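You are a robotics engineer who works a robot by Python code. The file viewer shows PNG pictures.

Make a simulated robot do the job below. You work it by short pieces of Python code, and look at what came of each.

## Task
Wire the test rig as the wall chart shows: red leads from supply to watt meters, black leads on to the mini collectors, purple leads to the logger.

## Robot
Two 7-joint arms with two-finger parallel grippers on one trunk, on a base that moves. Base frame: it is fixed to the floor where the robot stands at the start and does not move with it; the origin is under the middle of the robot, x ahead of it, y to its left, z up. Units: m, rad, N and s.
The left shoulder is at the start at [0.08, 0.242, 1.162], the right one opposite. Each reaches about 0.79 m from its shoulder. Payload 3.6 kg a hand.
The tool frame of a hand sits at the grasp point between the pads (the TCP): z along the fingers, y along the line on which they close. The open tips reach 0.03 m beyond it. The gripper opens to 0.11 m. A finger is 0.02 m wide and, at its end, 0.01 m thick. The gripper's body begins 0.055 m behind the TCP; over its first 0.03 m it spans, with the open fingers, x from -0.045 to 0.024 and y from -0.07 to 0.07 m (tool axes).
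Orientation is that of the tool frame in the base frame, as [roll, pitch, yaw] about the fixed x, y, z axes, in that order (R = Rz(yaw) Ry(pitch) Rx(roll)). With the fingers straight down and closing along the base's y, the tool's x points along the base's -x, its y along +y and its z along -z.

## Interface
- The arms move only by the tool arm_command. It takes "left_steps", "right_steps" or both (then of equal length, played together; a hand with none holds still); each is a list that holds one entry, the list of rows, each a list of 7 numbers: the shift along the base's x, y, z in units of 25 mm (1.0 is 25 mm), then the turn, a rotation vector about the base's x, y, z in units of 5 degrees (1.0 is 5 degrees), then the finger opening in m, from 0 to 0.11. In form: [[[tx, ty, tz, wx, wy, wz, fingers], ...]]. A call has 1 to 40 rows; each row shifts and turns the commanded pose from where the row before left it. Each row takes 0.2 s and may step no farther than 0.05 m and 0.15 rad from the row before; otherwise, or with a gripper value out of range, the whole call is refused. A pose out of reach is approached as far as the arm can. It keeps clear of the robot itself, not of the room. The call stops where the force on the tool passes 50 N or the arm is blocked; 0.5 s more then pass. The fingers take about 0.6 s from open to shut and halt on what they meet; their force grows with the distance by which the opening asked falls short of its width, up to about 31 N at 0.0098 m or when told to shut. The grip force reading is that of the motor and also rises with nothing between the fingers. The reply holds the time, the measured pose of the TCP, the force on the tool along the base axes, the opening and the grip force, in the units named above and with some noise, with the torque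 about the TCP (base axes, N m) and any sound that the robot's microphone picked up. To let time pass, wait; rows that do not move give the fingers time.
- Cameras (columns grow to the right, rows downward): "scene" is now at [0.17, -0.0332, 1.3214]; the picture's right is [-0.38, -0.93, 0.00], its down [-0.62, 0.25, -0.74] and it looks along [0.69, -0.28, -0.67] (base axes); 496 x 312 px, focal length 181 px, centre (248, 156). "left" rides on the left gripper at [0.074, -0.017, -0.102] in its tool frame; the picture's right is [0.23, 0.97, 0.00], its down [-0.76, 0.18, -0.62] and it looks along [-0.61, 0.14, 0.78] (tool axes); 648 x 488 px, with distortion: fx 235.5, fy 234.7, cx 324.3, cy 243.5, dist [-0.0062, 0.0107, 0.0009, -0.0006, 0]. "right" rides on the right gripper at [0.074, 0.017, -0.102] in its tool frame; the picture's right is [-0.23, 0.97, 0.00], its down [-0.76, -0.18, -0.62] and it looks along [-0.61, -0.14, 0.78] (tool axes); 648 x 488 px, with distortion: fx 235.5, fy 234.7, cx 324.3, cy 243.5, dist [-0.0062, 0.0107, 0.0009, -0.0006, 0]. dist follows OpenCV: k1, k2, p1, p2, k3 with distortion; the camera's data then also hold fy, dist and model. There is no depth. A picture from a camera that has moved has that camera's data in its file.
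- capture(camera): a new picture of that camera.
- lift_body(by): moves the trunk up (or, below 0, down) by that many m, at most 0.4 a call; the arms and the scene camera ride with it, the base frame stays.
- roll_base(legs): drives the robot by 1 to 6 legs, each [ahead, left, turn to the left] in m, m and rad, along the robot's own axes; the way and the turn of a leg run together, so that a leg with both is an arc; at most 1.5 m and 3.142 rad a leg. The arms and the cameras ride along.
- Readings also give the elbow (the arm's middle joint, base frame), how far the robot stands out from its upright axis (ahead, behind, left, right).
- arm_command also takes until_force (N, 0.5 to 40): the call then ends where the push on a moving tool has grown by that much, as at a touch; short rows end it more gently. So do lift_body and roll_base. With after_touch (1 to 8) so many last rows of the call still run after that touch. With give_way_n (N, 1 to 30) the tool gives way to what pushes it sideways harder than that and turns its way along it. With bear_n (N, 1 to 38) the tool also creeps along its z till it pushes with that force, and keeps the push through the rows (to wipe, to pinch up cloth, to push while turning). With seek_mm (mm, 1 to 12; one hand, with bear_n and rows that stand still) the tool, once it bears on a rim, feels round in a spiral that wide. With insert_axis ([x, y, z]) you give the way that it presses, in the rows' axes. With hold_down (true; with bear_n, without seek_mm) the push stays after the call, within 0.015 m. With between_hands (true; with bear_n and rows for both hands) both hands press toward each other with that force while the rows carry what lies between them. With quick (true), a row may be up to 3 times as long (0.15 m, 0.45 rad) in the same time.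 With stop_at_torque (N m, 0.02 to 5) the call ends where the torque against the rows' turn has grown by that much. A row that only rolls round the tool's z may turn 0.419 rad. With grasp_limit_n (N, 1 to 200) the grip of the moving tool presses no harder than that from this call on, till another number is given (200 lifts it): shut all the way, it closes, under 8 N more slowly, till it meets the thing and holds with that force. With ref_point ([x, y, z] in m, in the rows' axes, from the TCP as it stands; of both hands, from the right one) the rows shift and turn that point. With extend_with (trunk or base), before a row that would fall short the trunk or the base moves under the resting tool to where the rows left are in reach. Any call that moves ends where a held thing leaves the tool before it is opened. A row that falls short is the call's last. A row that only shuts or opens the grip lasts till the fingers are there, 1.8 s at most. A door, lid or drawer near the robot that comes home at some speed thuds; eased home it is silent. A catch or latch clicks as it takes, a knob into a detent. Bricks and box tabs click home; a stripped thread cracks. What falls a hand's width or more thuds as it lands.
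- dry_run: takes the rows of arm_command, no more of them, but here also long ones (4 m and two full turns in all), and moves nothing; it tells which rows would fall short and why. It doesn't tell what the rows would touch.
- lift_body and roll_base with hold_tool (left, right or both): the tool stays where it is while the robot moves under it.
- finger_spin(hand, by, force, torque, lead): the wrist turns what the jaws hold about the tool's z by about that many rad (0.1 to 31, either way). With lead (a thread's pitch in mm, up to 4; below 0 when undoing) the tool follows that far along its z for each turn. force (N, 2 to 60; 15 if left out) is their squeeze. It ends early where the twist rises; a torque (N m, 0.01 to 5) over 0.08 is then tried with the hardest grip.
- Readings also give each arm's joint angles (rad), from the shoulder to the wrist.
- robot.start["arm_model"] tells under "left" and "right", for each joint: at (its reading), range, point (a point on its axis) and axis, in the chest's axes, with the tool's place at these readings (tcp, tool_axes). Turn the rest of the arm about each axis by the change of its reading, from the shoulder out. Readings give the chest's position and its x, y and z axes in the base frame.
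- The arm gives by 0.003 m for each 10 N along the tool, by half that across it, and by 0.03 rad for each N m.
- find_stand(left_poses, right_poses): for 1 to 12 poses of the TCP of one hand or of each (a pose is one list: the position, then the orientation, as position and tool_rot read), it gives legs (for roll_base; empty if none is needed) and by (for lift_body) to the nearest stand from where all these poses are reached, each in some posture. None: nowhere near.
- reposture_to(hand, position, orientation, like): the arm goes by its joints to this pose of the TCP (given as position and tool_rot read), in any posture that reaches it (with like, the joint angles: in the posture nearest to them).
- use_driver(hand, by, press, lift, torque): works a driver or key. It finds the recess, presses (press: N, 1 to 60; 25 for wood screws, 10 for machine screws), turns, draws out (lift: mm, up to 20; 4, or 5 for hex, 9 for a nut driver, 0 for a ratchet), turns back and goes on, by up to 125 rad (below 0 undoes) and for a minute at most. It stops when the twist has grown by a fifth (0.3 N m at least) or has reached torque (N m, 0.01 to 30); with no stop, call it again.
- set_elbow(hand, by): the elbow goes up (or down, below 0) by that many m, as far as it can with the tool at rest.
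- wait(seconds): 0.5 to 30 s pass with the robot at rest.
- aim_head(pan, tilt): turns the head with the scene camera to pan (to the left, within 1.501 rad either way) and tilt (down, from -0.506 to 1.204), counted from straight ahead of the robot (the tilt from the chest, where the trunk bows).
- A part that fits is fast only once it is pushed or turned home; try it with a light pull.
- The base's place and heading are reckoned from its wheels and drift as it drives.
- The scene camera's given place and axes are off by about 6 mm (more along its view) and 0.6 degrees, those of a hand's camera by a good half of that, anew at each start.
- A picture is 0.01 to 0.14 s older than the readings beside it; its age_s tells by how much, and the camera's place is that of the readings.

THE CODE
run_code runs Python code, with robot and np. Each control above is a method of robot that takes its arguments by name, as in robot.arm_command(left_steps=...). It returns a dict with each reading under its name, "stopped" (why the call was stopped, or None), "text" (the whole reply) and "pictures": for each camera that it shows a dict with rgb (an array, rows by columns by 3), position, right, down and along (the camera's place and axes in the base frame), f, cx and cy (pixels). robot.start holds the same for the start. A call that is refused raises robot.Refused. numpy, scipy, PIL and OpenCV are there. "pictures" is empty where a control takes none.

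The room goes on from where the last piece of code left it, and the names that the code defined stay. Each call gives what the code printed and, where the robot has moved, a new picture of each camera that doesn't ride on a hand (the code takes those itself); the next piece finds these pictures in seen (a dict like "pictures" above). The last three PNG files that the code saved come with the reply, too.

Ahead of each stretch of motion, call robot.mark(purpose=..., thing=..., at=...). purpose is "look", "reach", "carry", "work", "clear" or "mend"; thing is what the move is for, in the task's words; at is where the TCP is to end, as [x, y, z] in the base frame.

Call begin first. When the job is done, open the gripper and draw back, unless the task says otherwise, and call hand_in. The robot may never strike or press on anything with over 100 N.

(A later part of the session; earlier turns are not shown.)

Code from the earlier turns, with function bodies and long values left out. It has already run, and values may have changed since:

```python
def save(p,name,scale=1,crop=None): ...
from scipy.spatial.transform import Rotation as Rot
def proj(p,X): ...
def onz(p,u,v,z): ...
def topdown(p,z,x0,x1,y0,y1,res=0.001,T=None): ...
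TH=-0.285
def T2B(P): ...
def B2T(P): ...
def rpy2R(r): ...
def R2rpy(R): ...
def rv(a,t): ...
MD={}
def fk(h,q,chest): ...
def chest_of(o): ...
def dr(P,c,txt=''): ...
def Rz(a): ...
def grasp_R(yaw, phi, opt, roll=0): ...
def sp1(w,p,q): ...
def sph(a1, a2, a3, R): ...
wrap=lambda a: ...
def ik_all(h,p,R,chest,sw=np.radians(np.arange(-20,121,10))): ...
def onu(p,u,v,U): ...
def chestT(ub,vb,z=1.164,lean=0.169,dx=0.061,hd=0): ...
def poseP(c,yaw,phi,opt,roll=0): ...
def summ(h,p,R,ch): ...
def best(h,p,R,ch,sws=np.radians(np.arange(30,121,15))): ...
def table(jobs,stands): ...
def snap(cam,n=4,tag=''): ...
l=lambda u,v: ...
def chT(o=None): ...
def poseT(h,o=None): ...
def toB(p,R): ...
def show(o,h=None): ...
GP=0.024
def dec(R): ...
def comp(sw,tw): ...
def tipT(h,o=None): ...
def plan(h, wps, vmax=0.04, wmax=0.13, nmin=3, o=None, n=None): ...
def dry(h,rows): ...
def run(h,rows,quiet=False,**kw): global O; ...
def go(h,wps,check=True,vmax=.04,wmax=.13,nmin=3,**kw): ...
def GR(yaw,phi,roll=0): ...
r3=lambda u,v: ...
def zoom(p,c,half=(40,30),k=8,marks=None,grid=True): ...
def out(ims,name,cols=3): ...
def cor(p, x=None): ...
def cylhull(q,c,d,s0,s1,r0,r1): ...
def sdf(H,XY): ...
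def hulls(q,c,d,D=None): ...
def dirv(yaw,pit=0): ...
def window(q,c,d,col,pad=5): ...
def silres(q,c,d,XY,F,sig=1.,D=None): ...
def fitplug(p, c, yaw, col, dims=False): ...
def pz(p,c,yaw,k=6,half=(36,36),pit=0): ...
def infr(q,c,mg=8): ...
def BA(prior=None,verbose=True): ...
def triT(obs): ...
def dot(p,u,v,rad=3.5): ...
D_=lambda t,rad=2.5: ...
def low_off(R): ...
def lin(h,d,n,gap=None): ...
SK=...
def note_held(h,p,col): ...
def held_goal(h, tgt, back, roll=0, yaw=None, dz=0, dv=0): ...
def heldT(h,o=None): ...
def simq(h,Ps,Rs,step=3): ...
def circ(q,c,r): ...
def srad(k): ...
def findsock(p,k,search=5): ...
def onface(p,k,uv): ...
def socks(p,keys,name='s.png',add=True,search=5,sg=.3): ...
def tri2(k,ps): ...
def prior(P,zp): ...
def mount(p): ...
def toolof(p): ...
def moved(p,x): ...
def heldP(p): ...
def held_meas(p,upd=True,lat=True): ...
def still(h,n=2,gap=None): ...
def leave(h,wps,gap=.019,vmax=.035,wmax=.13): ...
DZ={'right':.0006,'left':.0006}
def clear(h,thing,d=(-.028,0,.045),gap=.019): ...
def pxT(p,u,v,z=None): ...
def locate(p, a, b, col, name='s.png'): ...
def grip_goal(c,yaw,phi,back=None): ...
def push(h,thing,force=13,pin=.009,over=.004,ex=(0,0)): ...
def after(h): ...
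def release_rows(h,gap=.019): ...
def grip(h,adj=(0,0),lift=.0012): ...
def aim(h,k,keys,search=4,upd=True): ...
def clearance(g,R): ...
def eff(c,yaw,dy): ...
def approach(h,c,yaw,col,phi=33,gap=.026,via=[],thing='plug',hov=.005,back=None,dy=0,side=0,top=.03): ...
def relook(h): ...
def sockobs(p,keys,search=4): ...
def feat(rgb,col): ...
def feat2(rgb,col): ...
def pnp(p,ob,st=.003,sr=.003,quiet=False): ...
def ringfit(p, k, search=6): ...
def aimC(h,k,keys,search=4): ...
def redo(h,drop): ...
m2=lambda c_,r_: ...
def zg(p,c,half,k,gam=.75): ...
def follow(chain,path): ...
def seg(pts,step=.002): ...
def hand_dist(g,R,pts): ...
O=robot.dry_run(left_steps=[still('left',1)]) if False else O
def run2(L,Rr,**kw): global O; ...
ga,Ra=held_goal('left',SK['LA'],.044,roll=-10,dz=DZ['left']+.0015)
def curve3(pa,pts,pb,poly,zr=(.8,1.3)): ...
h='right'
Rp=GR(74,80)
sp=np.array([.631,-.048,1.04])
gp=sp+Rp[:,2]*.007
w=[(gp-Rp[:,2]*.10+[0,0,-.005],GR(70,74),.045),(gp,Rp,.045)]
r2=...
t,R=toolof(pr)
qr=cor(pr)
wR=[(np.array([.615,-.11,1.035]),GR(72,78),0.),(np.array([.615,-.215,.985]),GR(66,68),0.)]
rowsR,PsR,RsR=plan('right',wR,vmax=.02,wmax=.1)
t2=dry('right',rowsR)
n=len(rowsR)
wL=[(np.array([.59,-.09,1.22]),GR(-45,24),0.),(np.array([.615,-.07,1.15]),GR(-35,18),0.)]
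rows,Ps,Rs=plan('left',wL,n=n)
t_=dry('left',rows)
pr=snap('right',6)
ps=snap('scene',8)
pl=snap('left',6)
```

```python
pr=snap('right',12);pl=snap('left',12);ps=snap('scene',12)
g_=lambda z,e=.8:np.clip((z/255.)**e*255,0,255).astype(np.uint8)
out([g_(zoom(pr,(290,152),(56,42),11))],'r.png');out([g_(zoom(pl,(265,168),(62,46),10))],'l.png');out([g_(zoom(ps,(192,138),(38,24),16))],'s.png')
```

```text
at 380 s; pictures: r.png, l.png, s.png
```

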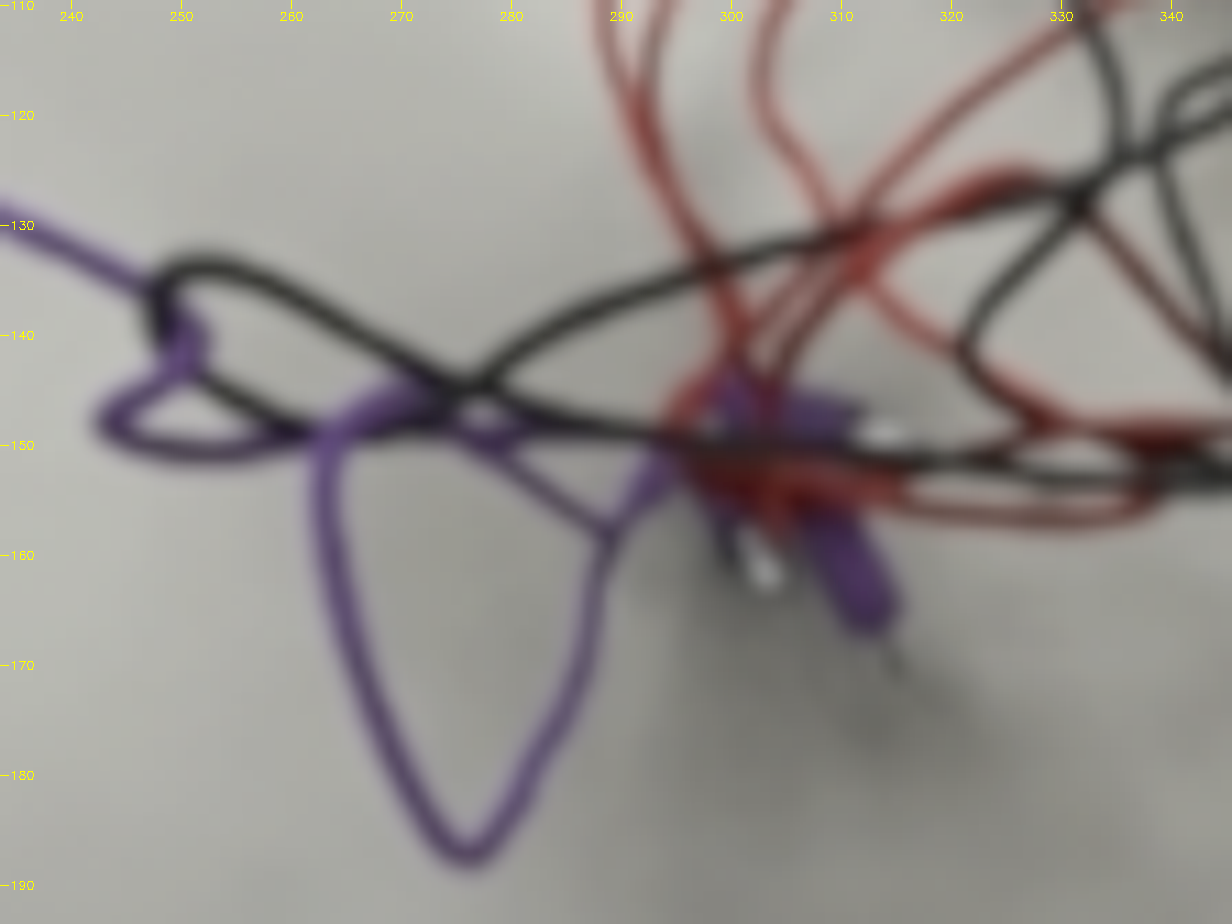

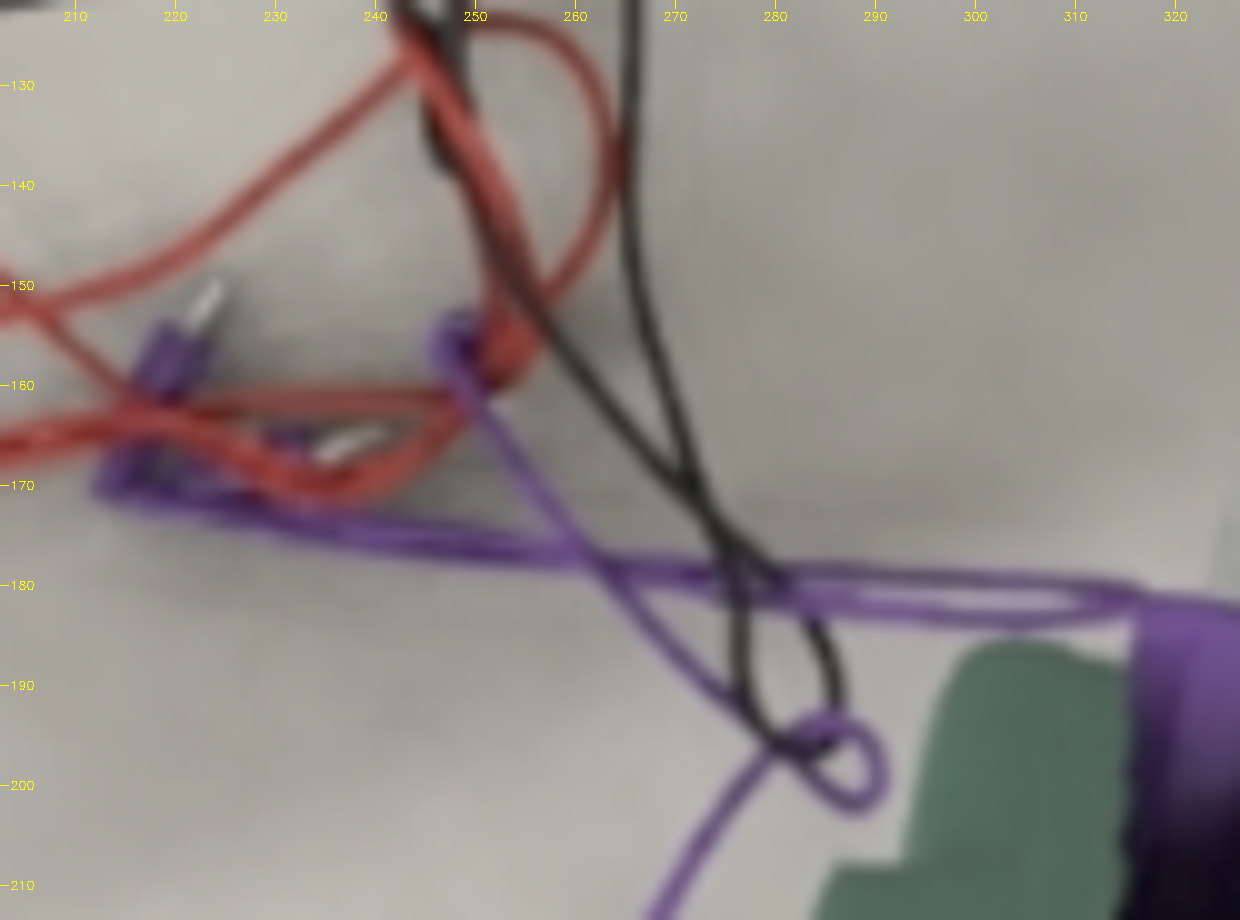

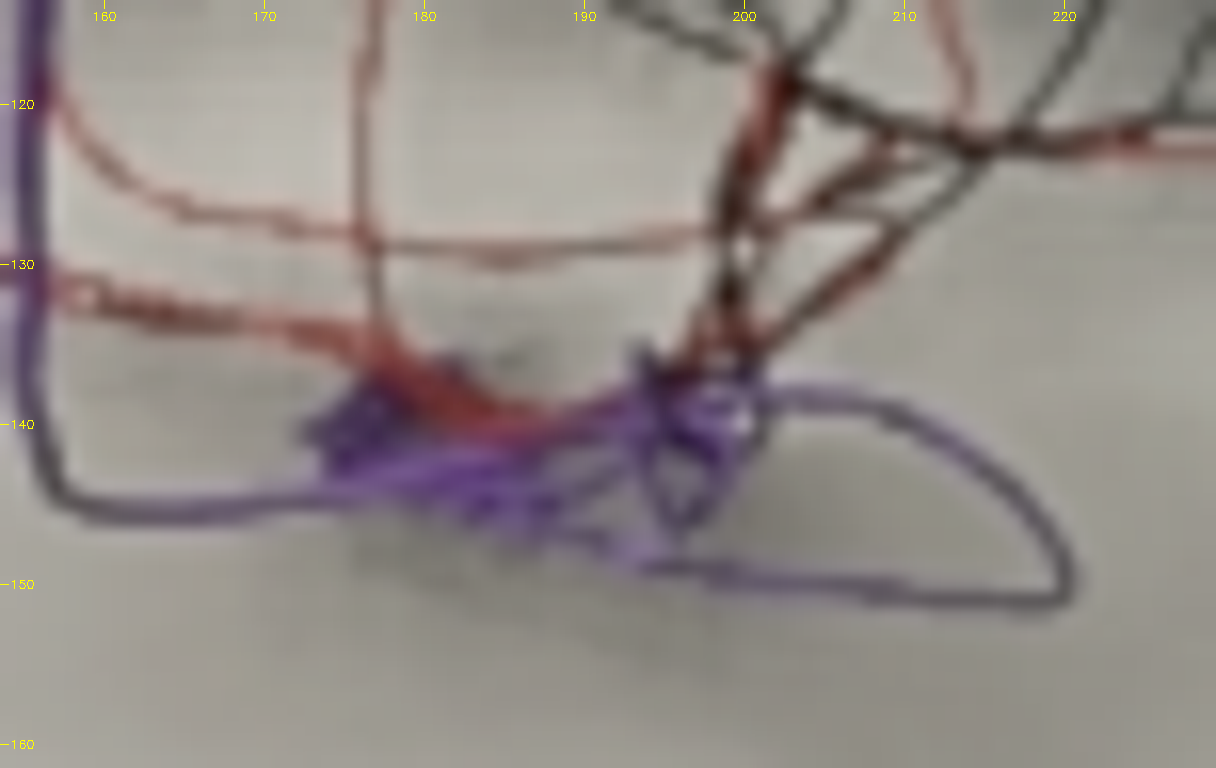

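```python
print('eye',triT([(pr,248,137),(pl,283,197)])[0],'X',triT([(pr,271,145),(pl,281,181)])[0],'P1 U',triT([(pr,276,188),(ps,220.5,150.5)])[0],'P2a',triT([(pr,313,166),(pl,248,155)])[0])
ch=chT();sw=np.radians(np.arange(60,171,10));res=[]
for u_ in(.52,.56,.60,.64):
  for v_ in(-.20,-.15,-.10,0.,.1):
    for yaw in(-140,-120,-100,-80,-60,-30,0,30,60):
        R_=GR(yaw,31);g_0=np.array([u_,v_,.8105]);P_=g_0-GP*R_[:,2]
        a=[x[2] for x in ik_all('left',P_,R_,ch,sw) if x[1][1]>1.57 and x[1][5]<0]
        if a and max(a)>.03:
            b=[x[2] for x in ik_all('right',P_,R_,ch,sw) if x[1][1]<1.57]
            res.append((u_,v_,yaw,round(max(a),2),round(max(b),2) if b else None))
for r in res: print(r)
```

```text
eye [ 0.6043 -0.0171  0.9385] X [ 0.625  -0.0217  0.9178] P1 U [ 0.6024 -0.0695  0.8942] P2a [0.685  0.0291 0.8086]
(0.52, 0.0, -140, np.float64(0.18), None)
(0.52, 0.0, -120, np.float64(0.13), None)
(0.52, 0.0, -100, np.float64(0.03), None)
(0.52, 0.1, -140, np.float64(0.27), None)
(0.52, 0.1, -120, np.float64(0.21), None)
(0.52, 0.1, -100, np.float64(0.14), None)
(0.52, 0.1, -80, np.float64(0.05), None)
(0.56, 0.0, -140, np.float64(0.19), None)
(0.56, 0.0, -120, np.float64(0.24), None)
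(0.56, 0.0, -100, np.float64(0.15), None)
(0.56, 0.0, -80, np.float64(0.04), None)
(0.56, 0.1, -140, np.float64(0.4), None)
(0.56, 0.1, -120, np.float64(0.33), None)
(0.56, 0.1, -100, np.float64(0.25), None)
(0.56, 0.1, -80, np.float64(0.14), None)
(0.56, 0.1, -60, np.float64(0.04), None)
(0.6, -0.1, -100, np.float64(0.03), None)
(0.6, 0.0, -140, np.float64(0.17), None)
(0.6, 0.0, -120, np.float64(0.23), None)
(0.6, 0.0, -100, np.float64(0.27), None)
(0.6, 0.0, -80, np.float64(0.15), None)
(0.6, 0.0, -60, np.float64(0.05), None)
(0.6, 0.1, -140, np.float64(0.29), None)
(0.6, 0.1, -120, np.float64(0.46), None)
(0.6, 0.1, -100, np.float64(0.36), None)
(0.6, 0.1, -80, np.float64(0.25), None)
(0.6, 0.1, -60, np.float64(0.13), None)
(0.64, -0.1, -100, np.float64(0.04), None)
(0.64, -0.1, -80, np.float64(0.03), None)
(0.64, 0.0, -140, np.float64(0.1), None)
(0.64, 0.0, -120, np.float64(0.16), None)
(0.64, 0.0, -100, np.float64(0.25), None)
(0.64, 0.0, -80, np.float64(0.27), None)
(0.64, 0.0, -60, np.float64(0.16), None)
(0.64, 0.0, -30, np.float64(0.05), None)
(0.64, 0.1, -140, np.float64(0.18), None)
(0.64, 0.1, -120, np.float64(0.33), None)
(0.64, 0.1, -100, np.float64(0.5), None)
(0.64, 0.1, -80, np.float64(0.37), None)
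(0.64, 0.1, -60, np.float64(0.24), None)
(0.64, 0.1, -30, np.float64(0.08), None)
(0.64, 0.1, 30, np.float64(0.05), None)
at 380 s; pictures: none, as the robot has not moved
```

```python
def fkT(h,q,ch):
    m=MD[h];R=np.eye(3);t=np.zeros(3);pts=[]
    for i in range(7):
        pts.append(R@m['pt'][i]+t);Ri=rv(m['ax'][i],q[i]-m['at'][i]);t=t+R@(m['pt'][i]-Ri@m['pt'][i]);R=R@Ri
    P=R@m['tcp']+t;return ch[0]+ch[1]@P,ch[1]@R@m['R'],np.array([ch[0]+ch[1]@p_ for p_ in pts])
qk=[k_ for k_ in O if 'joint' in k_];print(qk);q0=np.array(O['left_joint_angles'] if 'left_joint_angles' in O else O[[k_ for k_ in qk if k_.startswith('left')][0]])
print(fkT('left',q0,ch)[0],poseT('left')[0])
AK=np.array([.79,-.05,.88]);best=[]
for g_0,R_ in[((.70,.05,1.08),GR(0,20)),((.70,.15,1.08),GR(30,20)),((.68,.22,1.05),GR(30,10)),((.66,.25,1.05),GR(60,20)),((.72,.12,1.12),GR(0,25)),((.66,.0,1.12),GR(-30,15)),((.70,-.1,1.1),GR(-20,25))]:
    for x in ik_all('left',np.array(g_0)-GP*R_[:,2],R_,ch,np.radians(np.arange(40,121,10))):
        if x[1][1]<1.57 and x[1][5]<0 and x[2]>.1:
            F=[fkT('left',q0+(x[1]-q0)*s_,ch) for s_ in np.linspace(0,1,21)];P=np.array([f[0] for f in F]);L=seg([P[0],P[-1]],.005)
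            dev=np.linalg.norm(P[:,None]-L[None],axis=2).min(1).max()
            best.append((round(dev,3),round(np.linalg.norm(P-AK,axis=1).max(),3),round(P[:,2].min(),3),round(P[:,0].max(),3),g_0,round(np.degrees(x[0])),x[1].round(2).tolist(),P[10].round(2).tolist()))
for b in sorted(best)[:14]: print(b)
```

```text
['left_joint angles', 'right_joint angles', "left joints allow a turn about the tool's z of", "right joints allow a turn about the tool's z of"]
[ 0.608  -0.0648  1.1733] [ 0.6081 -0.0646  1.1739]
(np.float64(0.043), np.float64(0.35), np.float64(1.074), np.float64(0.679), (0.68, 0.22, 1.05), 70, [-0.24, 1.43, 0.85, 2.18, 2.58, -2.57, -0.8], [0.67, 0.09, 1.15])
(np.float64(0.064), np.float64(0.38), np.float64(1.139), np.float64(0.71), (0.72, 0.12, 1.12), 70, [1.6, 1.38, -0.84, 2.24, 2.41, -2.38, -1.18], [0.67, 0.15, 1.18])
(np.float64(0.068), np.float64(0.38), np.float64(1.139), np.float64(0.71), (0.72, 0.12, 1.12), 60, [1.24, 1.26, -0.4, 2.24, 2.64, -2.74, -0.9], [0.66, 0.15, 1.18])
(np.float64(0.072), np.float64(0.389), np.float64(1.131), np.float64(0.71), (0.72, 0.12, 1.12), 80, [2.52, 1.42, -1.83, 2.24, 2.31, -2.11, -1.34], [0.67, 0.17, 1.17])
(np.float64(0.074), np.float64(0.38), np.float64(1.099), np.float64(0.693), (0.7, 0.15, 1.08), 80, [2.08, 1.44, -1.48, 2.28, 2.45, -2.42, -0.62], [0.66, 0.17, 1.15])
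(np.float64(0.096), np.float64(0.358), np.float64(1.096), np.float64(0.692), (0.7, 0.05, 1.08), 100, [2.72, 1.17, -2.23, 2.31, 2.22, -1.76, -1.26], [0.67, 0.11, 1.13])
(np.float64(0.101), np.float64(0.359), np.float64(1.098), np.float64(0.692), (0.7, 0.05, 1.08), 80, [1.87, 1.23, -1.26, 2.31, 2.36, -2.25, -0.99], [0.66, 0.13, 1.15])
(np.float64(0.101), np.float64(0.36), np.float64(1.098), np.float64(0.692), (0.7, 0.05, 1.08), 90, [2.33, 1.23, -1.78, 2.31, 2.27, -1.99, -1.14], [0.67, 0.13, 1.14])
(np.float64(0.102), np.float64(0.364), np.float64(1.138), np.float64(0.657), (0.66, 0.0, 1.12), 100, [2.71, 1.09, -2.05, 2.27, 2.49, -1.75, -1.74], [0.66, 0.09, 1.16])
(np.float64(0.103), np.float64(0.358), np.float64(1.097), np.float64(0.692), (0.7, 0.05, 1.08), 70, [1.51, 1.15, -0.84, 2.31, 2.53, -2.56, -0.77], [0.66, 0.14, 1.14])
(np.float64(0.108), np.float64(0.366), np.float64(1.137), np.float64(0.657), (0.66, 0.0, 1.12), 90, [2.38, 1.13, -1.67, 2.27, 2.52, -1.96, -1.58], [0.65, 0.1, 1.16])
(np.float64(0.111), np.float64(0.366), np.float64(1.135), np.float64(0.656), (0.66, 0.0, 1.12), 80, [2.03, 1.12, -1.27, 2.27, 2.6, -2.2, -1.4], [0.65, 0.11, 1.16])
(np.float64(0.115), np.float64(0.367), np.float64(1.131), np.float64(0.655), (0.66, 0.0, 1.12), 70, [1.74, 1.05, -0.93, 2.27, 2.74, -2.48, -1.17], [0.64, 0.12, 1.16])
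(np.float64(0.158), np.float64(0.35), np.float64(1.117), np.float64(0.69), (0.7, -0.1, 1.1), 120, [2.64, 0.71, -2.14, 2.19, 2.12, -1.36, -1.46], [0.69, 0.03, 1.15])
at 380 s; pictures: none, as the robot has not moved
```

```python
def marg(h,g_0,R_,sw=np.radians(np.arange(40,131,10))):
    a=[x for x in ik_all(h,np.array(g_0)-GP*R_[:,2],R_,ch,sw) if x[1][1]<1.57 and x[1][5]<0.3]
    if not a: return None
    b=max(a,key=lambda x:x[2]);return round(np.degrees(b[0])),b[1].round(2).tolist(),round(b[2],2)
for g_0,R_ in[((.67,-.04,1.13),GR(-25,20)),((.66,-.22,1.17),GR(-40,35)),((.62,-.38,1.15),GR(-50,42)),((.60,-.44,1.03),GR(-55,38)),((.60,-.46,.92),GR(-55,33)),((.66,-.36,.88),GR(-25,31,-8)),(ga,Ra)]:
    print(g_0,marg('left',g_0,R_))
rowsR,PsR,RsR=plan('right',[(np.array([.54,-.42,1.0]),GR(50,55),.026),(np.array([.44,-.64,1.0]),GR(20,30),.026)],vmax=.04);print(len(rowsR),dry('right',rowsR)[:200])
print(O['left_tool_rot'])
```

```text
(0.67, -0.04, 1.13) (80, [1.98, 0.97, -1.2, 2.25, 2.52, -2.23, -1.19], np.float64(0.26))
(0.66, -0.22, 1.17) (80, [1.91, 0.45, -1.11, 2.07, 2.16, -2.18, -1.21], np.float64(0.44))
(0.62, -0.38, 1.15) (110, [2.23, 0.1, -1.57, 1.8, 1.79, -1.45, -1.46], np.float64(0.5))
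(0.6, -0.44, 1.03) (100, [1.92, -0.1, -1.62, 1.66, 1.53, -1.43, -1.51], np.float64(0.3))
(0.6, -0.46, 0.92) (80, [1.52, -0.19, -1.57, 1.46, 1.31, -1.53, -1.64], np.float64(0.21))
(0.66, -0.36, 0.88) (80, [1.45, 0.08, -1.6, 1.69, 1.25, -1.66, -1.07], np.float64(0.48))
[ 0.765  -0.2698  0.8447] (80, [1.38, 0.26, -1.57, 1.6, 1.17, -1.67, -0.87], np.float64(0.67))
14 every row is in reach
[-3.139, -0.311, -0.897]
at 380 s; pictures: scene
```

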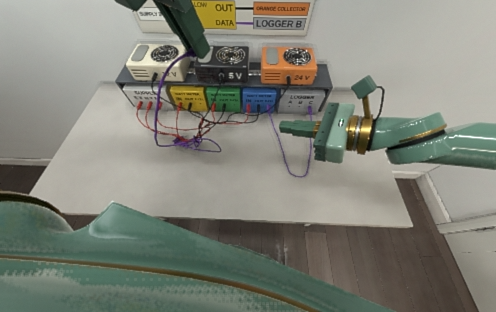

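```python
rowsR,PsR,RsR=plan('right',[(np.array([.55,-.42,.99]),GR(52,55),.026),(np.array([.47,-.58,.97]),GR(35,40),.026)],vmax=.04);t2=dry('right',rowsR);print(t2[:100])
R_=GR(-25,20);g_0=np.array([.67,-.04,1.13]);P_=g_0-GP*R_[:,2];like=[1.98,0.97,-1.2,2.25,2.52,-2.23,-1.19]
F=[fkT('left',q0+(np.array(like)-q0)*s_,ch) for s_ in np.linspace(0,1,11)];print(np.array([f[0] for f in F]).round(2).tolist())
if t2.startswith('every'):
    robot.mark(purpose='clear',thing='purple lead',at=T2B(PsR[-1]).tolist());run('right',rowsR)
    robot.mark(purpose='carry',thing='purple lead to Logger A',at=T2B(P_).tolist())
    O=robot.reposture_to(hand='left',position=T2B(P_).tolist(),orientation=Rot.from_matrix(Rz(TH)@R_).as_euler('xyz').tolist(),like=like);show(O,'left')
    ps=snap('scene',6);pl=snap('left',4);save(ps,'s.png',7,(140,70,320,200));save(pl,'l.png',2)
```

```text
every row is in reach
[[0.61, -0.06, 1.17], [0.64, -0.01, 1.19], [0.65, 0.05, 1.19], [0.65, 0.09, 1.19], [0.66, 0.11, 1.17], [0.66, 0.1, 1.16], [0.66, 0.09, 1.14], [0.67, 0.06, 1.14], [0.67, 0.02, 1.14], [0.66, -0.01, 1.14], [0.66, -0.04, 1.15]]
t=383.4 stopped=None
 right T[ 0.4577 -0.5898  0.9892] F[ 0.5  0.6 -0.7] M[0.01 0.   0.  ] gap 0.0259 grip 0.0 q[ 2.18  1.89 -2.03  2.24 -1.65  1.22 -0.96]
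 | right joints allow a turn about the tool's z of: [4.014, -1.92]
Traceback (most recent call last):
  File "code155", line 7, in <module>
    O=robot.reposture_to(hand='left',position=T2B(P_).tolist(),orientation=Rot.from_matrix(Rz(TH)@R_).as_euler('xyz').tolist(),like=like);show(O,'left')
Refused: it found no way there; nothing moved
at 383 s; pictures: scene
```

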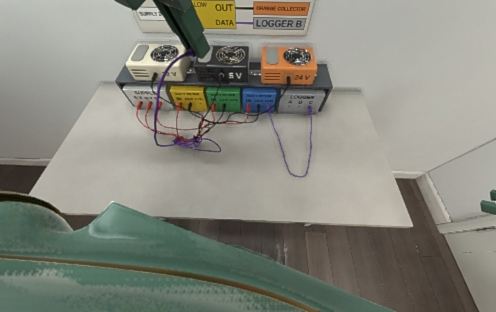

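```python
def try_rep(h,g_0,R_,swd):
    global O
    P_=np.array(g_0)-GP*R_[:,2];a=[x for x in ik_all(h,P_,R_,chT(),np.radians([swd])) if x[1][1]<1.57 and x[1][5]<0]
    if not a: print(g_0,'no ik');return False
    try:
        robot.mark(purpose='carry',thing='purple lead to Logger A',at=T2B(P_).tolist())
        O=robot.reposture_to(hand=h,position=T2B(P_).tolist(),orientation=Rot.from_matrix(Rz(TH)@R_).as_euler('xyz').tolist(),like=a[0][1].tolist());show(O,h);return True
    except robot.Refused as e:
        print(g_0,swd,a[0][1].round(2),e);return False
print(Rot.from_matrix(Rz(TH)@poseT('left')[1]).as_euler('xyz'),O['left_tool_rot'],T2B(poseT('left')[0]),O['left_position'])
for g_0,R_,s_ in[((.70,.0,1.12),GR(-25,20),80),((.70,.05,1.10),GR(-20,18),80),((.72,.12,1.12),GR(-10,22),70),((.72,.12,1.12),GR(0,25),70),((.70,.15,1.08),GR(20,20),80)]:
    if try_rep('left',g_0,R_,s_): break
ps=snap('scene',6);save(ps,'s.png',7,(140,70,320,200))
```

```text
[-3.139 -0.312 -0.899] [-3.139, -0.312, -0.899] [ 0.565  -0.2326  1.1742] [0.565, -0.2326, 1.1742]
(0.7, 0.0, 1.12) 80 [ 2.01  1.12 -1.29  2.21  2.43 -2.13 -1.45] it found no way there; nothing moved
(0.7, 0.05, 1.1) 80 [ 2.04  1.28 -1.38  2.24  2.41 -2.1  -1.5 ] it found no way there; nothing moved
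(0.72, 0.12, 1.12) 70 [ 1.64  1.41 -0.89  2.19  2.44 -2.3  -1.44] it found no way there; nothing moved
(0.72, 0.12, 1.12) 70 [ 1.61  1.38 -0.85  2.24  2.42 -2.38 -1.17] it found no way there; nothing moved
t=388.3 stopped=None
 left T[0.6936 0.1477 1.1032] F[ 1.  -1.  -1.2] M[0.04 0.04 0.03] gap 0.01 grip 31.2 q[ 1.58  1.47 -1.02  2.29  2.34 -2.34 -0.87]
at 389 s; pictures: scene, s.png
```

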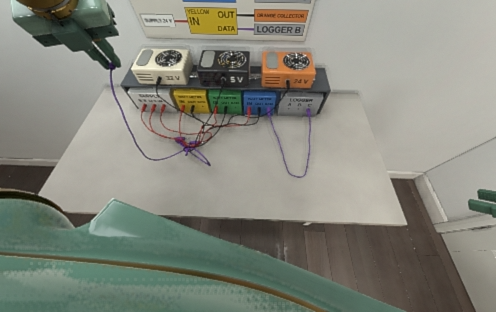

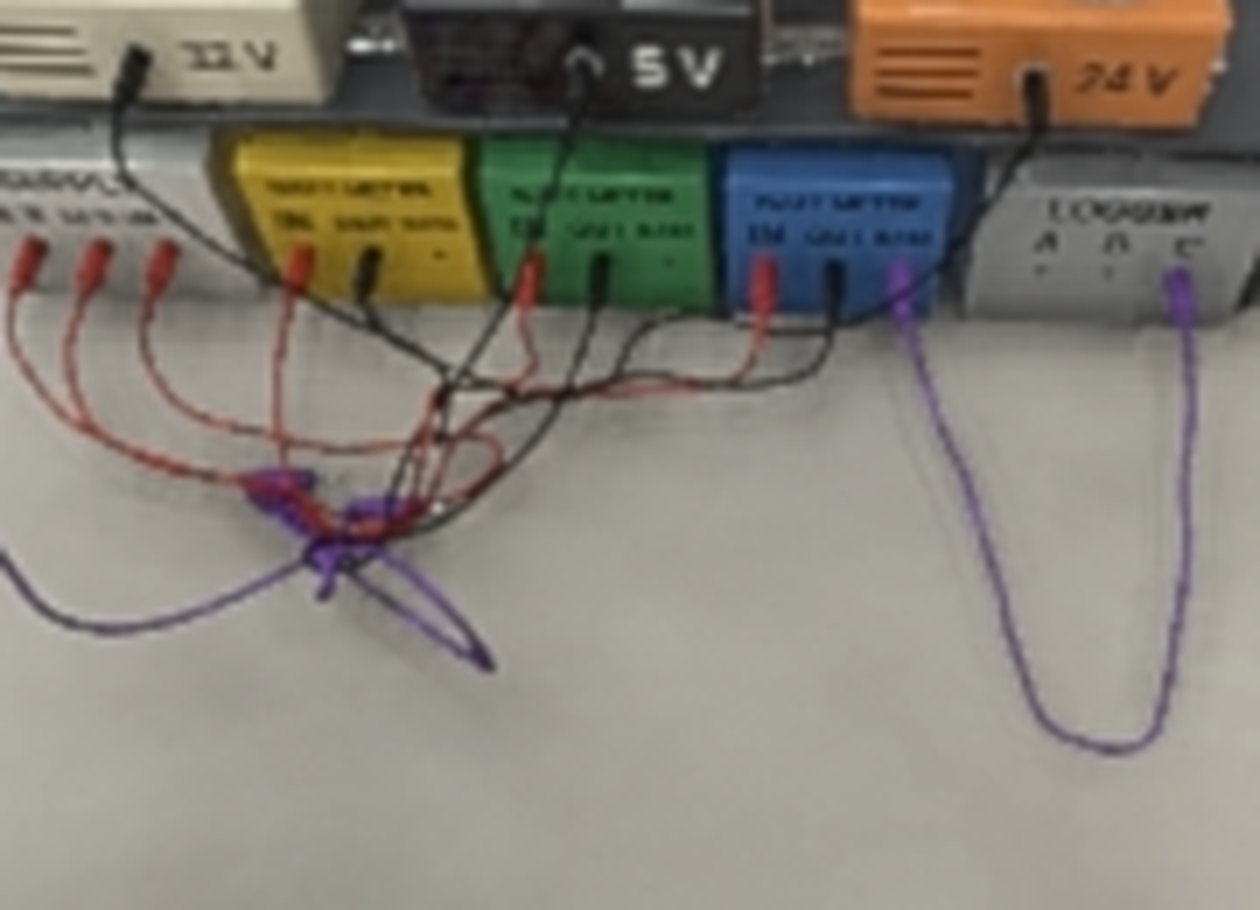

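```python
h='left';ch=chT();print(ch[0])
w1=[(np.array([.70,-.02,1.12]),GR(-10,22),0),(np.array([.66,-.20,1.16]),GR(-35,33),0)]
w2=[(np.array([.62,-.37,1.17]),GR(-50,42),0)]
w3=[(np.array([.62,-.40,1.02]),GR(-45,36),0),(np.array([.67,-.34,.89]),GR(-20,31,-6),0),(ga+[-.03,-.005,.005],Ra,0),(ga,Ra,0)]
ra,_,_=plan(h,w1+w2+w3,vmax=.05,wmax=.15);t_=dry(h,ra);print(t_[:250])
if t_.startswith('every'):
    rows,Ps,Rs=plan(h,w1,vmax=.035);robot.mark(purpose='carry',thing='purple lead to Logger A',at=T2B(w2[0][0]).tolist());run(h,rows)
    rows,Ps,Rs=plan(h,w2,vmax=.02);run(h,rows,until_force=2.5)
    ps=snap('scene',10);pl=snap('left',4);save(ps,'s.png',7,(140,70,320,200));save(pl,'l.png',2)
```

```text
[ 0.2626 -0.1409  1.1812]
every row is in reach
t=391.7 stopped=None
 left T[ 0.6478 -0.1947  1.1791] F[0.8 0.6 0.8] M[ 0.02 -0.01 -0.02] gap 0.01 grip 30.7 q[ 1.78  0.43 -1.02  2.11  2.26 -2.42 -0.99]
 | left joints allow a turn about the tool's z of: [2.269, -4.712]
t=398.8 stopped=None
 left T[ 0.6102 -0.3554  1.1881] F[ 0.9  1.1 -1.2] M[ 0.01 -0.02  0.01] gap 0.01 grip 30.8 q[ 1.6  -0.08 -0.94  1.82  1.77 -2.4  -1.29]
 | left joints allow a turn about the tool's z of: [1.745, -4.363]
at 399 s; pictures: scene, s.png, l.png
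```

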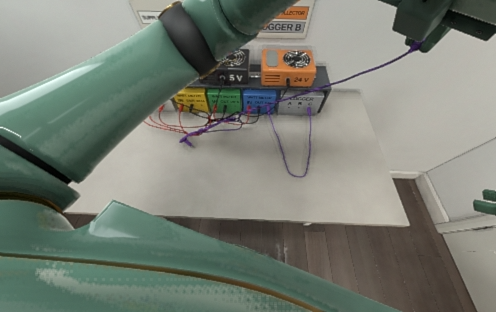

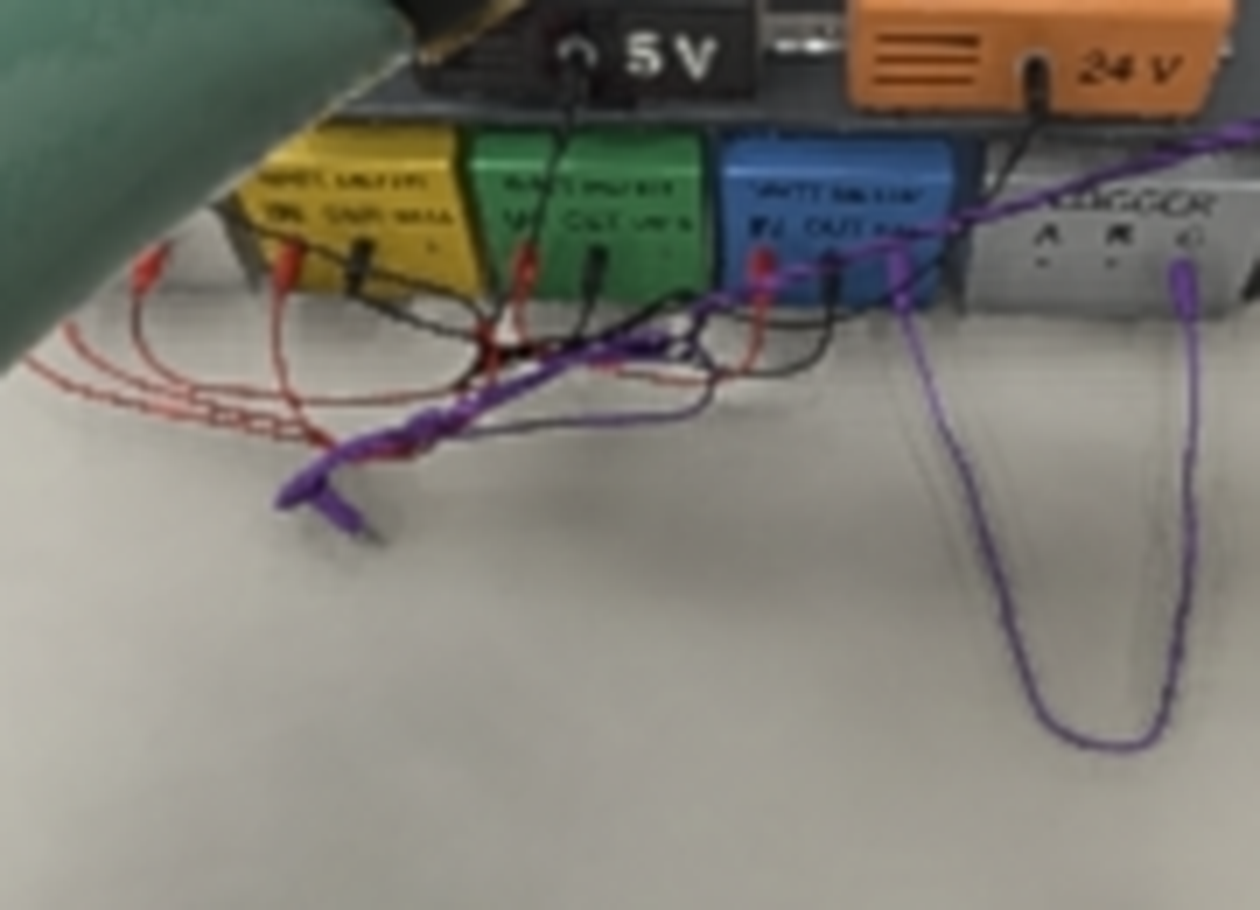

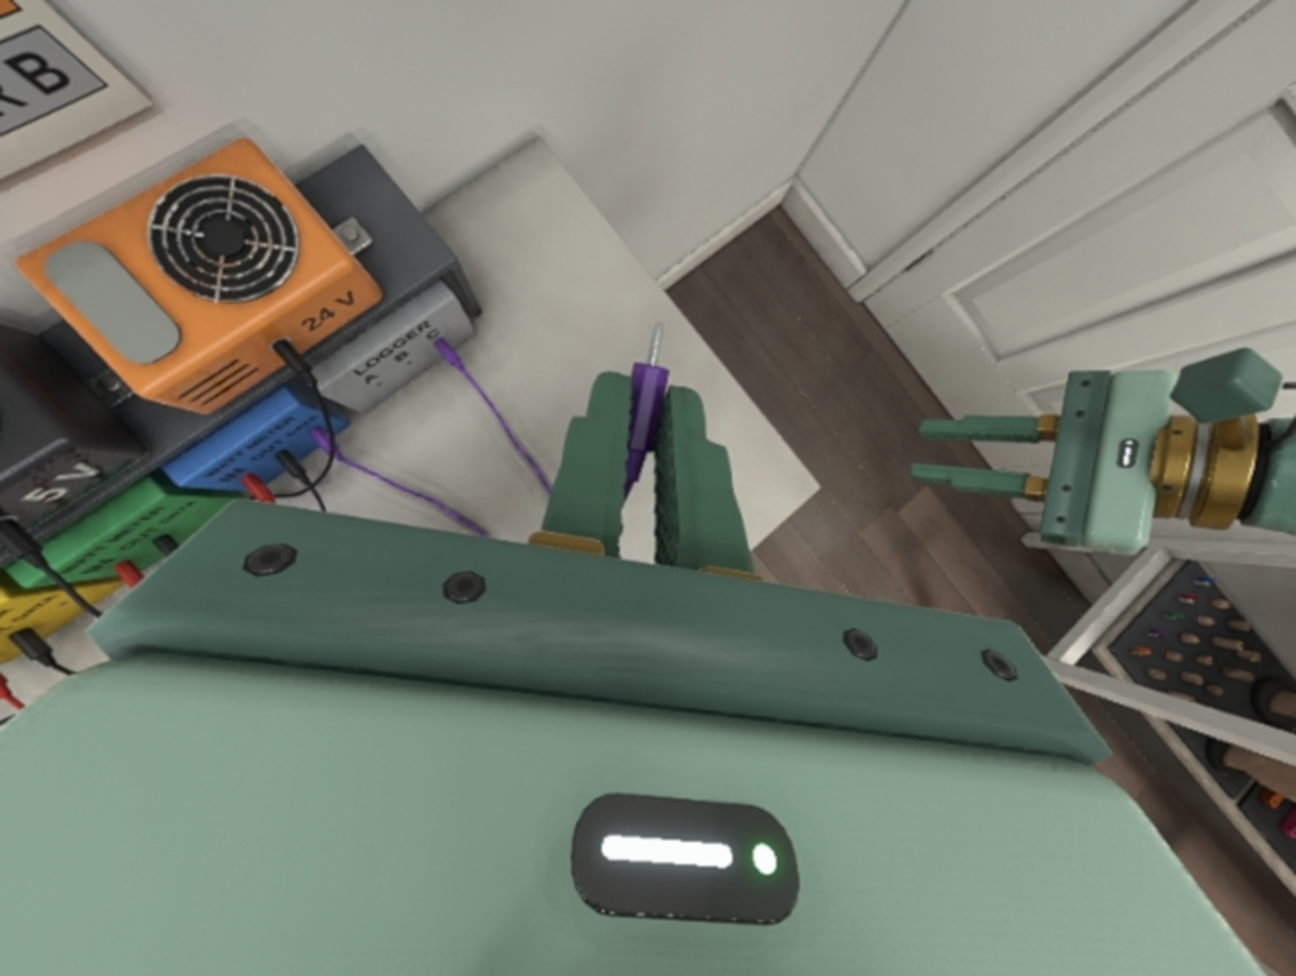

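```python
ps=snap('scene',16);pr=snap('right',10);out([g_(zoom(ps,(212,126),(40,24),16))],'s.png');save(pr,'r.png',2)
for e_,R_ in[((.53,-.42,.95),GR(-55,28)),((.50,-.40,.95),GR(-60,20)),((.50,-.42,.90),GR(-60,15)),((.55,-.44,.92),GR(-55,25))]:
    w=[((np.array([.62,-.37,1.17])+e_)/2+[-.012,-.02,.012],GR(-52,32),0),(np.array(e_),R_,0)]
    rows,Ps,Rs=plan(h,w+[(np.array([.64,-.35,.87]),GR(-25,28,-5),0),(ga+[-.03,-.005,.005],Ra,0),(ga,Ra,0)],vmax=.04,wmax=.15);print(e_,np.linalg.norm(np.array(e_)-[.73,0,.9]).round(3),dry(h,rows)[:220])
```

```text
(0.53, -0.42, 0.95) 0.468 every row is in reach
(0.5, -0.4, 0.95) 0.464 every row is in reach
(0.5, -0.42, 0.9) 0.479 every row is in reach
(0.55, -0.44, 0.92) 0.476 every row is in reach
at 399 s; pictures: scene, s.png, r.png
```

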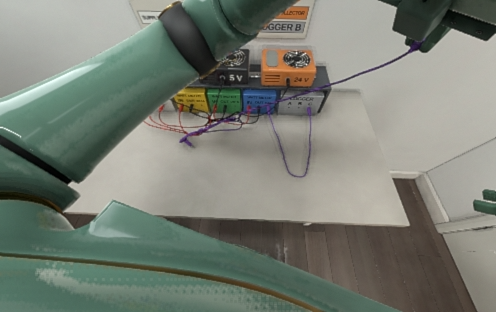

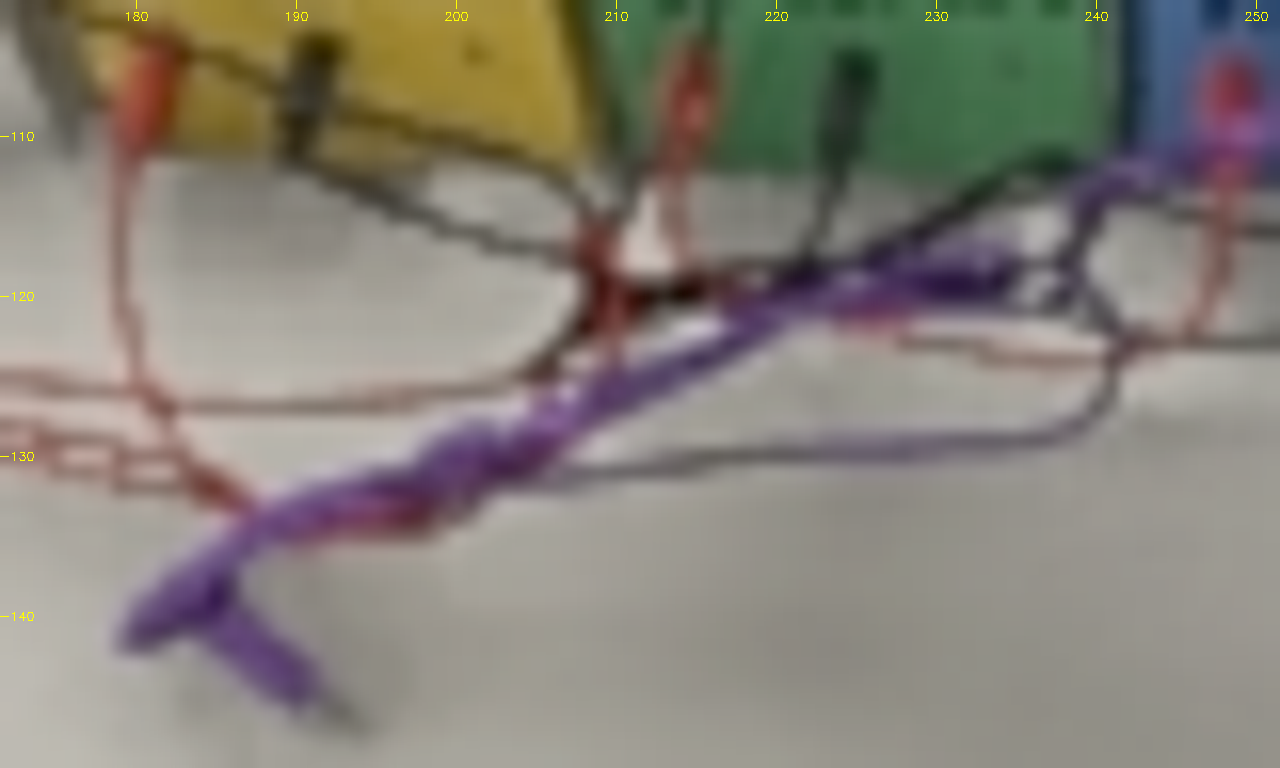

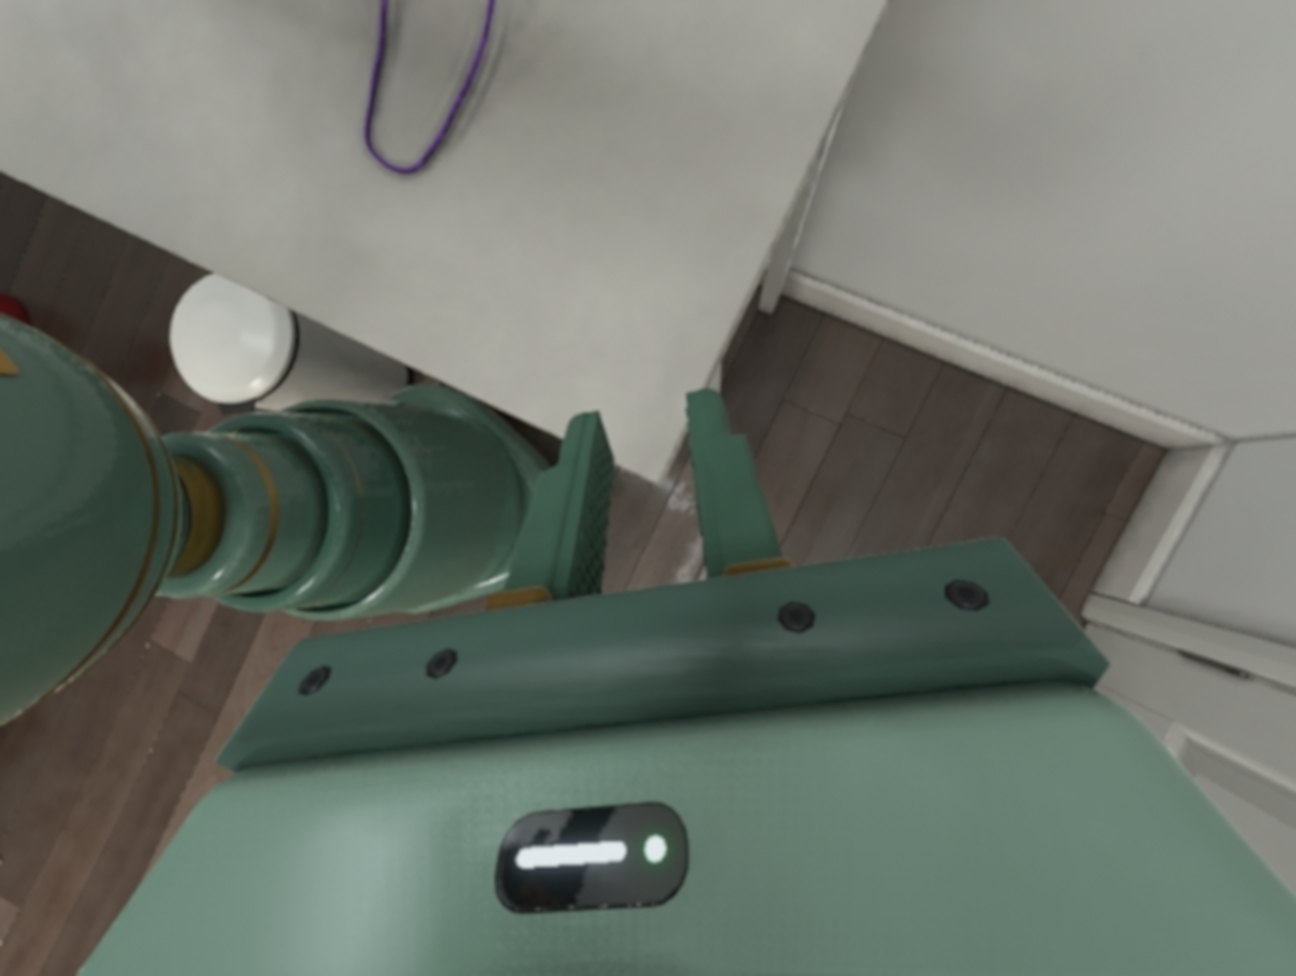

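```python
w=[(np.array([.555,-.425,1.055]),GR(-54,32),0),(np.array([.52,-.435,.92]),GR(-58,22),0)]
rows,Ps,Rs=plan(h,w,vmax=.02);t_=dry(h,rows);print(len(rows),t_[:200])
if t_.startswith('every'):
    robot.mark(purpose='carry',thing='purple lead to Logger A',at=T2B(Ps[-1]).tolist());run(h,rows,until_force=2.2)
    ps=snap('scene',12);save(ps,'s.png',7,(140,70,320,200))
```

```text
17 every row is in reach
t=410.6 stopped=None
 left T[ 0.5147 -0.4281  0.9432] F[-0.1  0.6 -1.3] M[ 0.03  0.03 -0.01] gap 0.01 grip 31.0 q[ 1.23 -0.29 -1.34  1.54  1.43 -2.06 -1.54]
 | left joints allow a turn about the tool's z of: [1.396, -2.618]
at 411 s; pictures: scene, s.png
```

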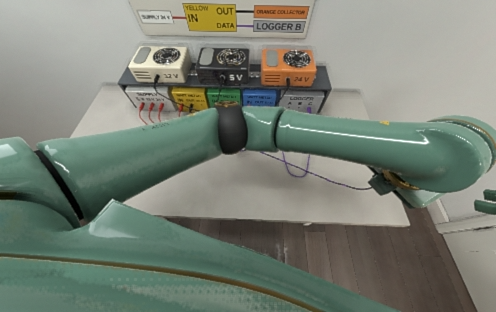

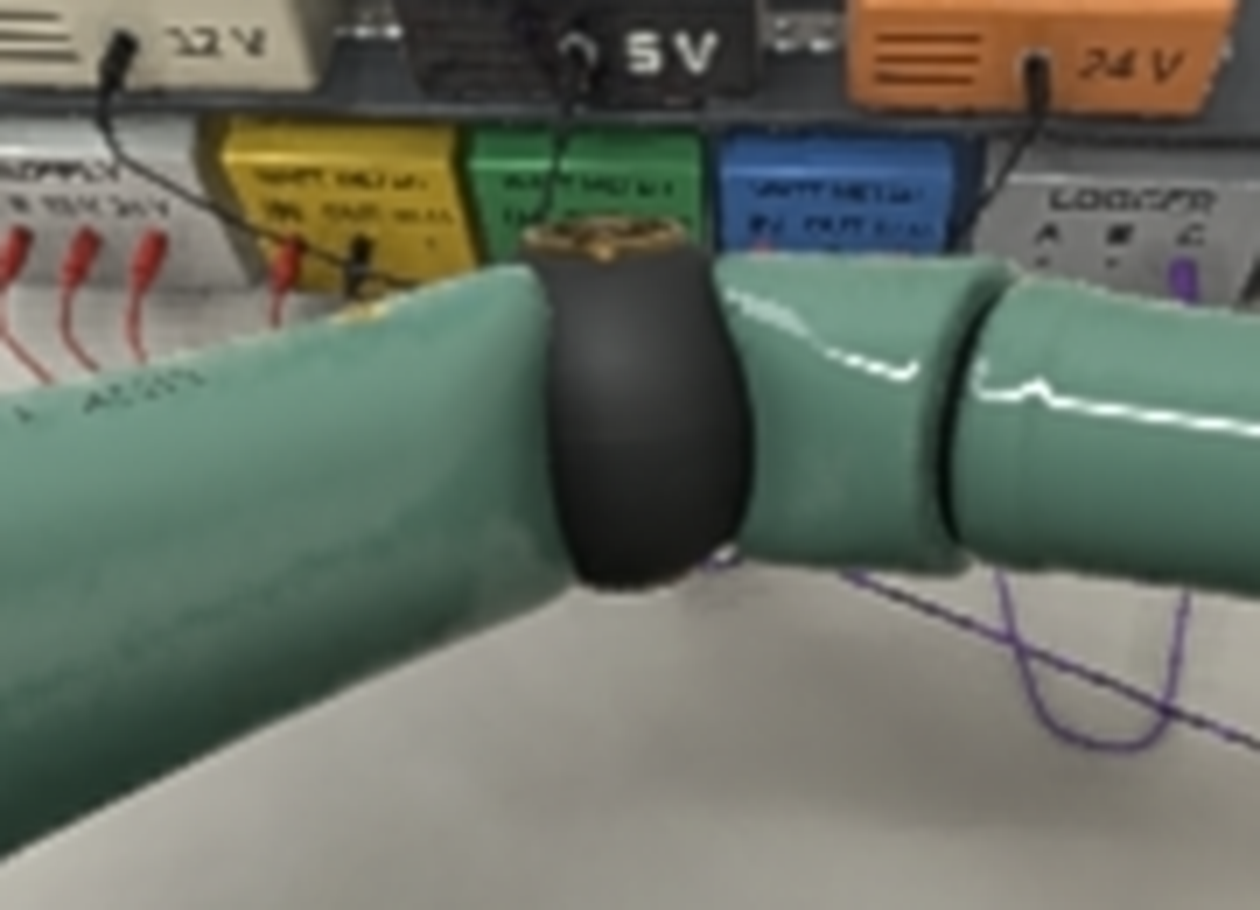

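```python
k='LA';cop=seg([SK['Co'],SK['Co']-[.04,0,0]])
for roll in(-10,-5,0,5):
    gF,RF=held_goal(h,SK[k],0,roll=roll);print(roll,clearance(gF,RF),hand_dist(gF,RF,cop).round(3),marg('left',gF,RF))
g1,R1_=held_goal(h,SK[k],.044,roll=0,dz=DZ[h]+.0015)
w=[(np.array([.61,-.385,.875]),GR(-32,27),0),(g1+[-.045,-.012,.002],GR(-5,31),0),(g1,R1_,0)]
rows,Ps,Rs=plan(h,w,vmax=.03);t_=dry(h,rows);print(len(rows),t_[:200])
if t_.startswith('every'):
    robot.mark(purpose='carry',thing='purple lead to Logger A',at=T2B(Ps[-1]).tolist());run(h,rows)
    p=aim(h,k,'LA LB GD *LC');save(p,'l.png',2)
```

```text
-10 [0.0378, 0.0516, 0.0194, 0.076] 0.021 (80, [1.36, 0.23, -1.55, 1.39, 1.12, -1.5, -1.07], np.float64(0.64))
-5 [0.0411, 0.0527, 0.0226, 0.0818] 0.022 (80, [1.37, 0.18, -1.55, 1.33, 1.17, -1.59, -1.08], np.float64(0.58))
0 [0.0446, 0.0542, 0.0253, 0.0873] 0.019 (80, [1.38, 0.12, -1.56, 1.26, 1.21, -1.67, -1.1], np.float64(0.53))
5 [0.0412, 0.0526, 0.0226, 0.0819] 0.02 (80, [1.38, 0.06, -1.56, 1.18, 1.25, -1.75, -1.12], np.float64(0.47))
13 every row is in reach
t=413.7 stopped=None
 left T[ 0.754  -0.2713  0.8642] F[-0.5  0.6  0.2] M[-0.01 -0.01 -0.03] gap 0.01 grip 30.9 q[ 1.18  0.13 -1.29  1.48  1.13 -2.03 -1.  ]
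 | left joints allow a turn about the tool's z of: [2.094, -3.491]
in hand: along,lateral change mm [-0.23  0.26] c [0.0096 0.0008 0.0361] px [325.  183.2]
pnp shift mm [ 2.4  2.5 -1.3] rot [ 0.0002 -0.0004  0.0004] res {'LA': [-0.0, 0.1], 'LB': [0.0, -0.1], 'LCm': [-0.4, 0.3]}
['LA', 'LB', 'LCm'] plug - socket mm [-40.9   1.9  -0.5] dir [ 1.     -0.0057  0.001 ] (raw [-43.4  -0.6   0.8] )
at 414 s; pictures: scene, r.png, l.png
```

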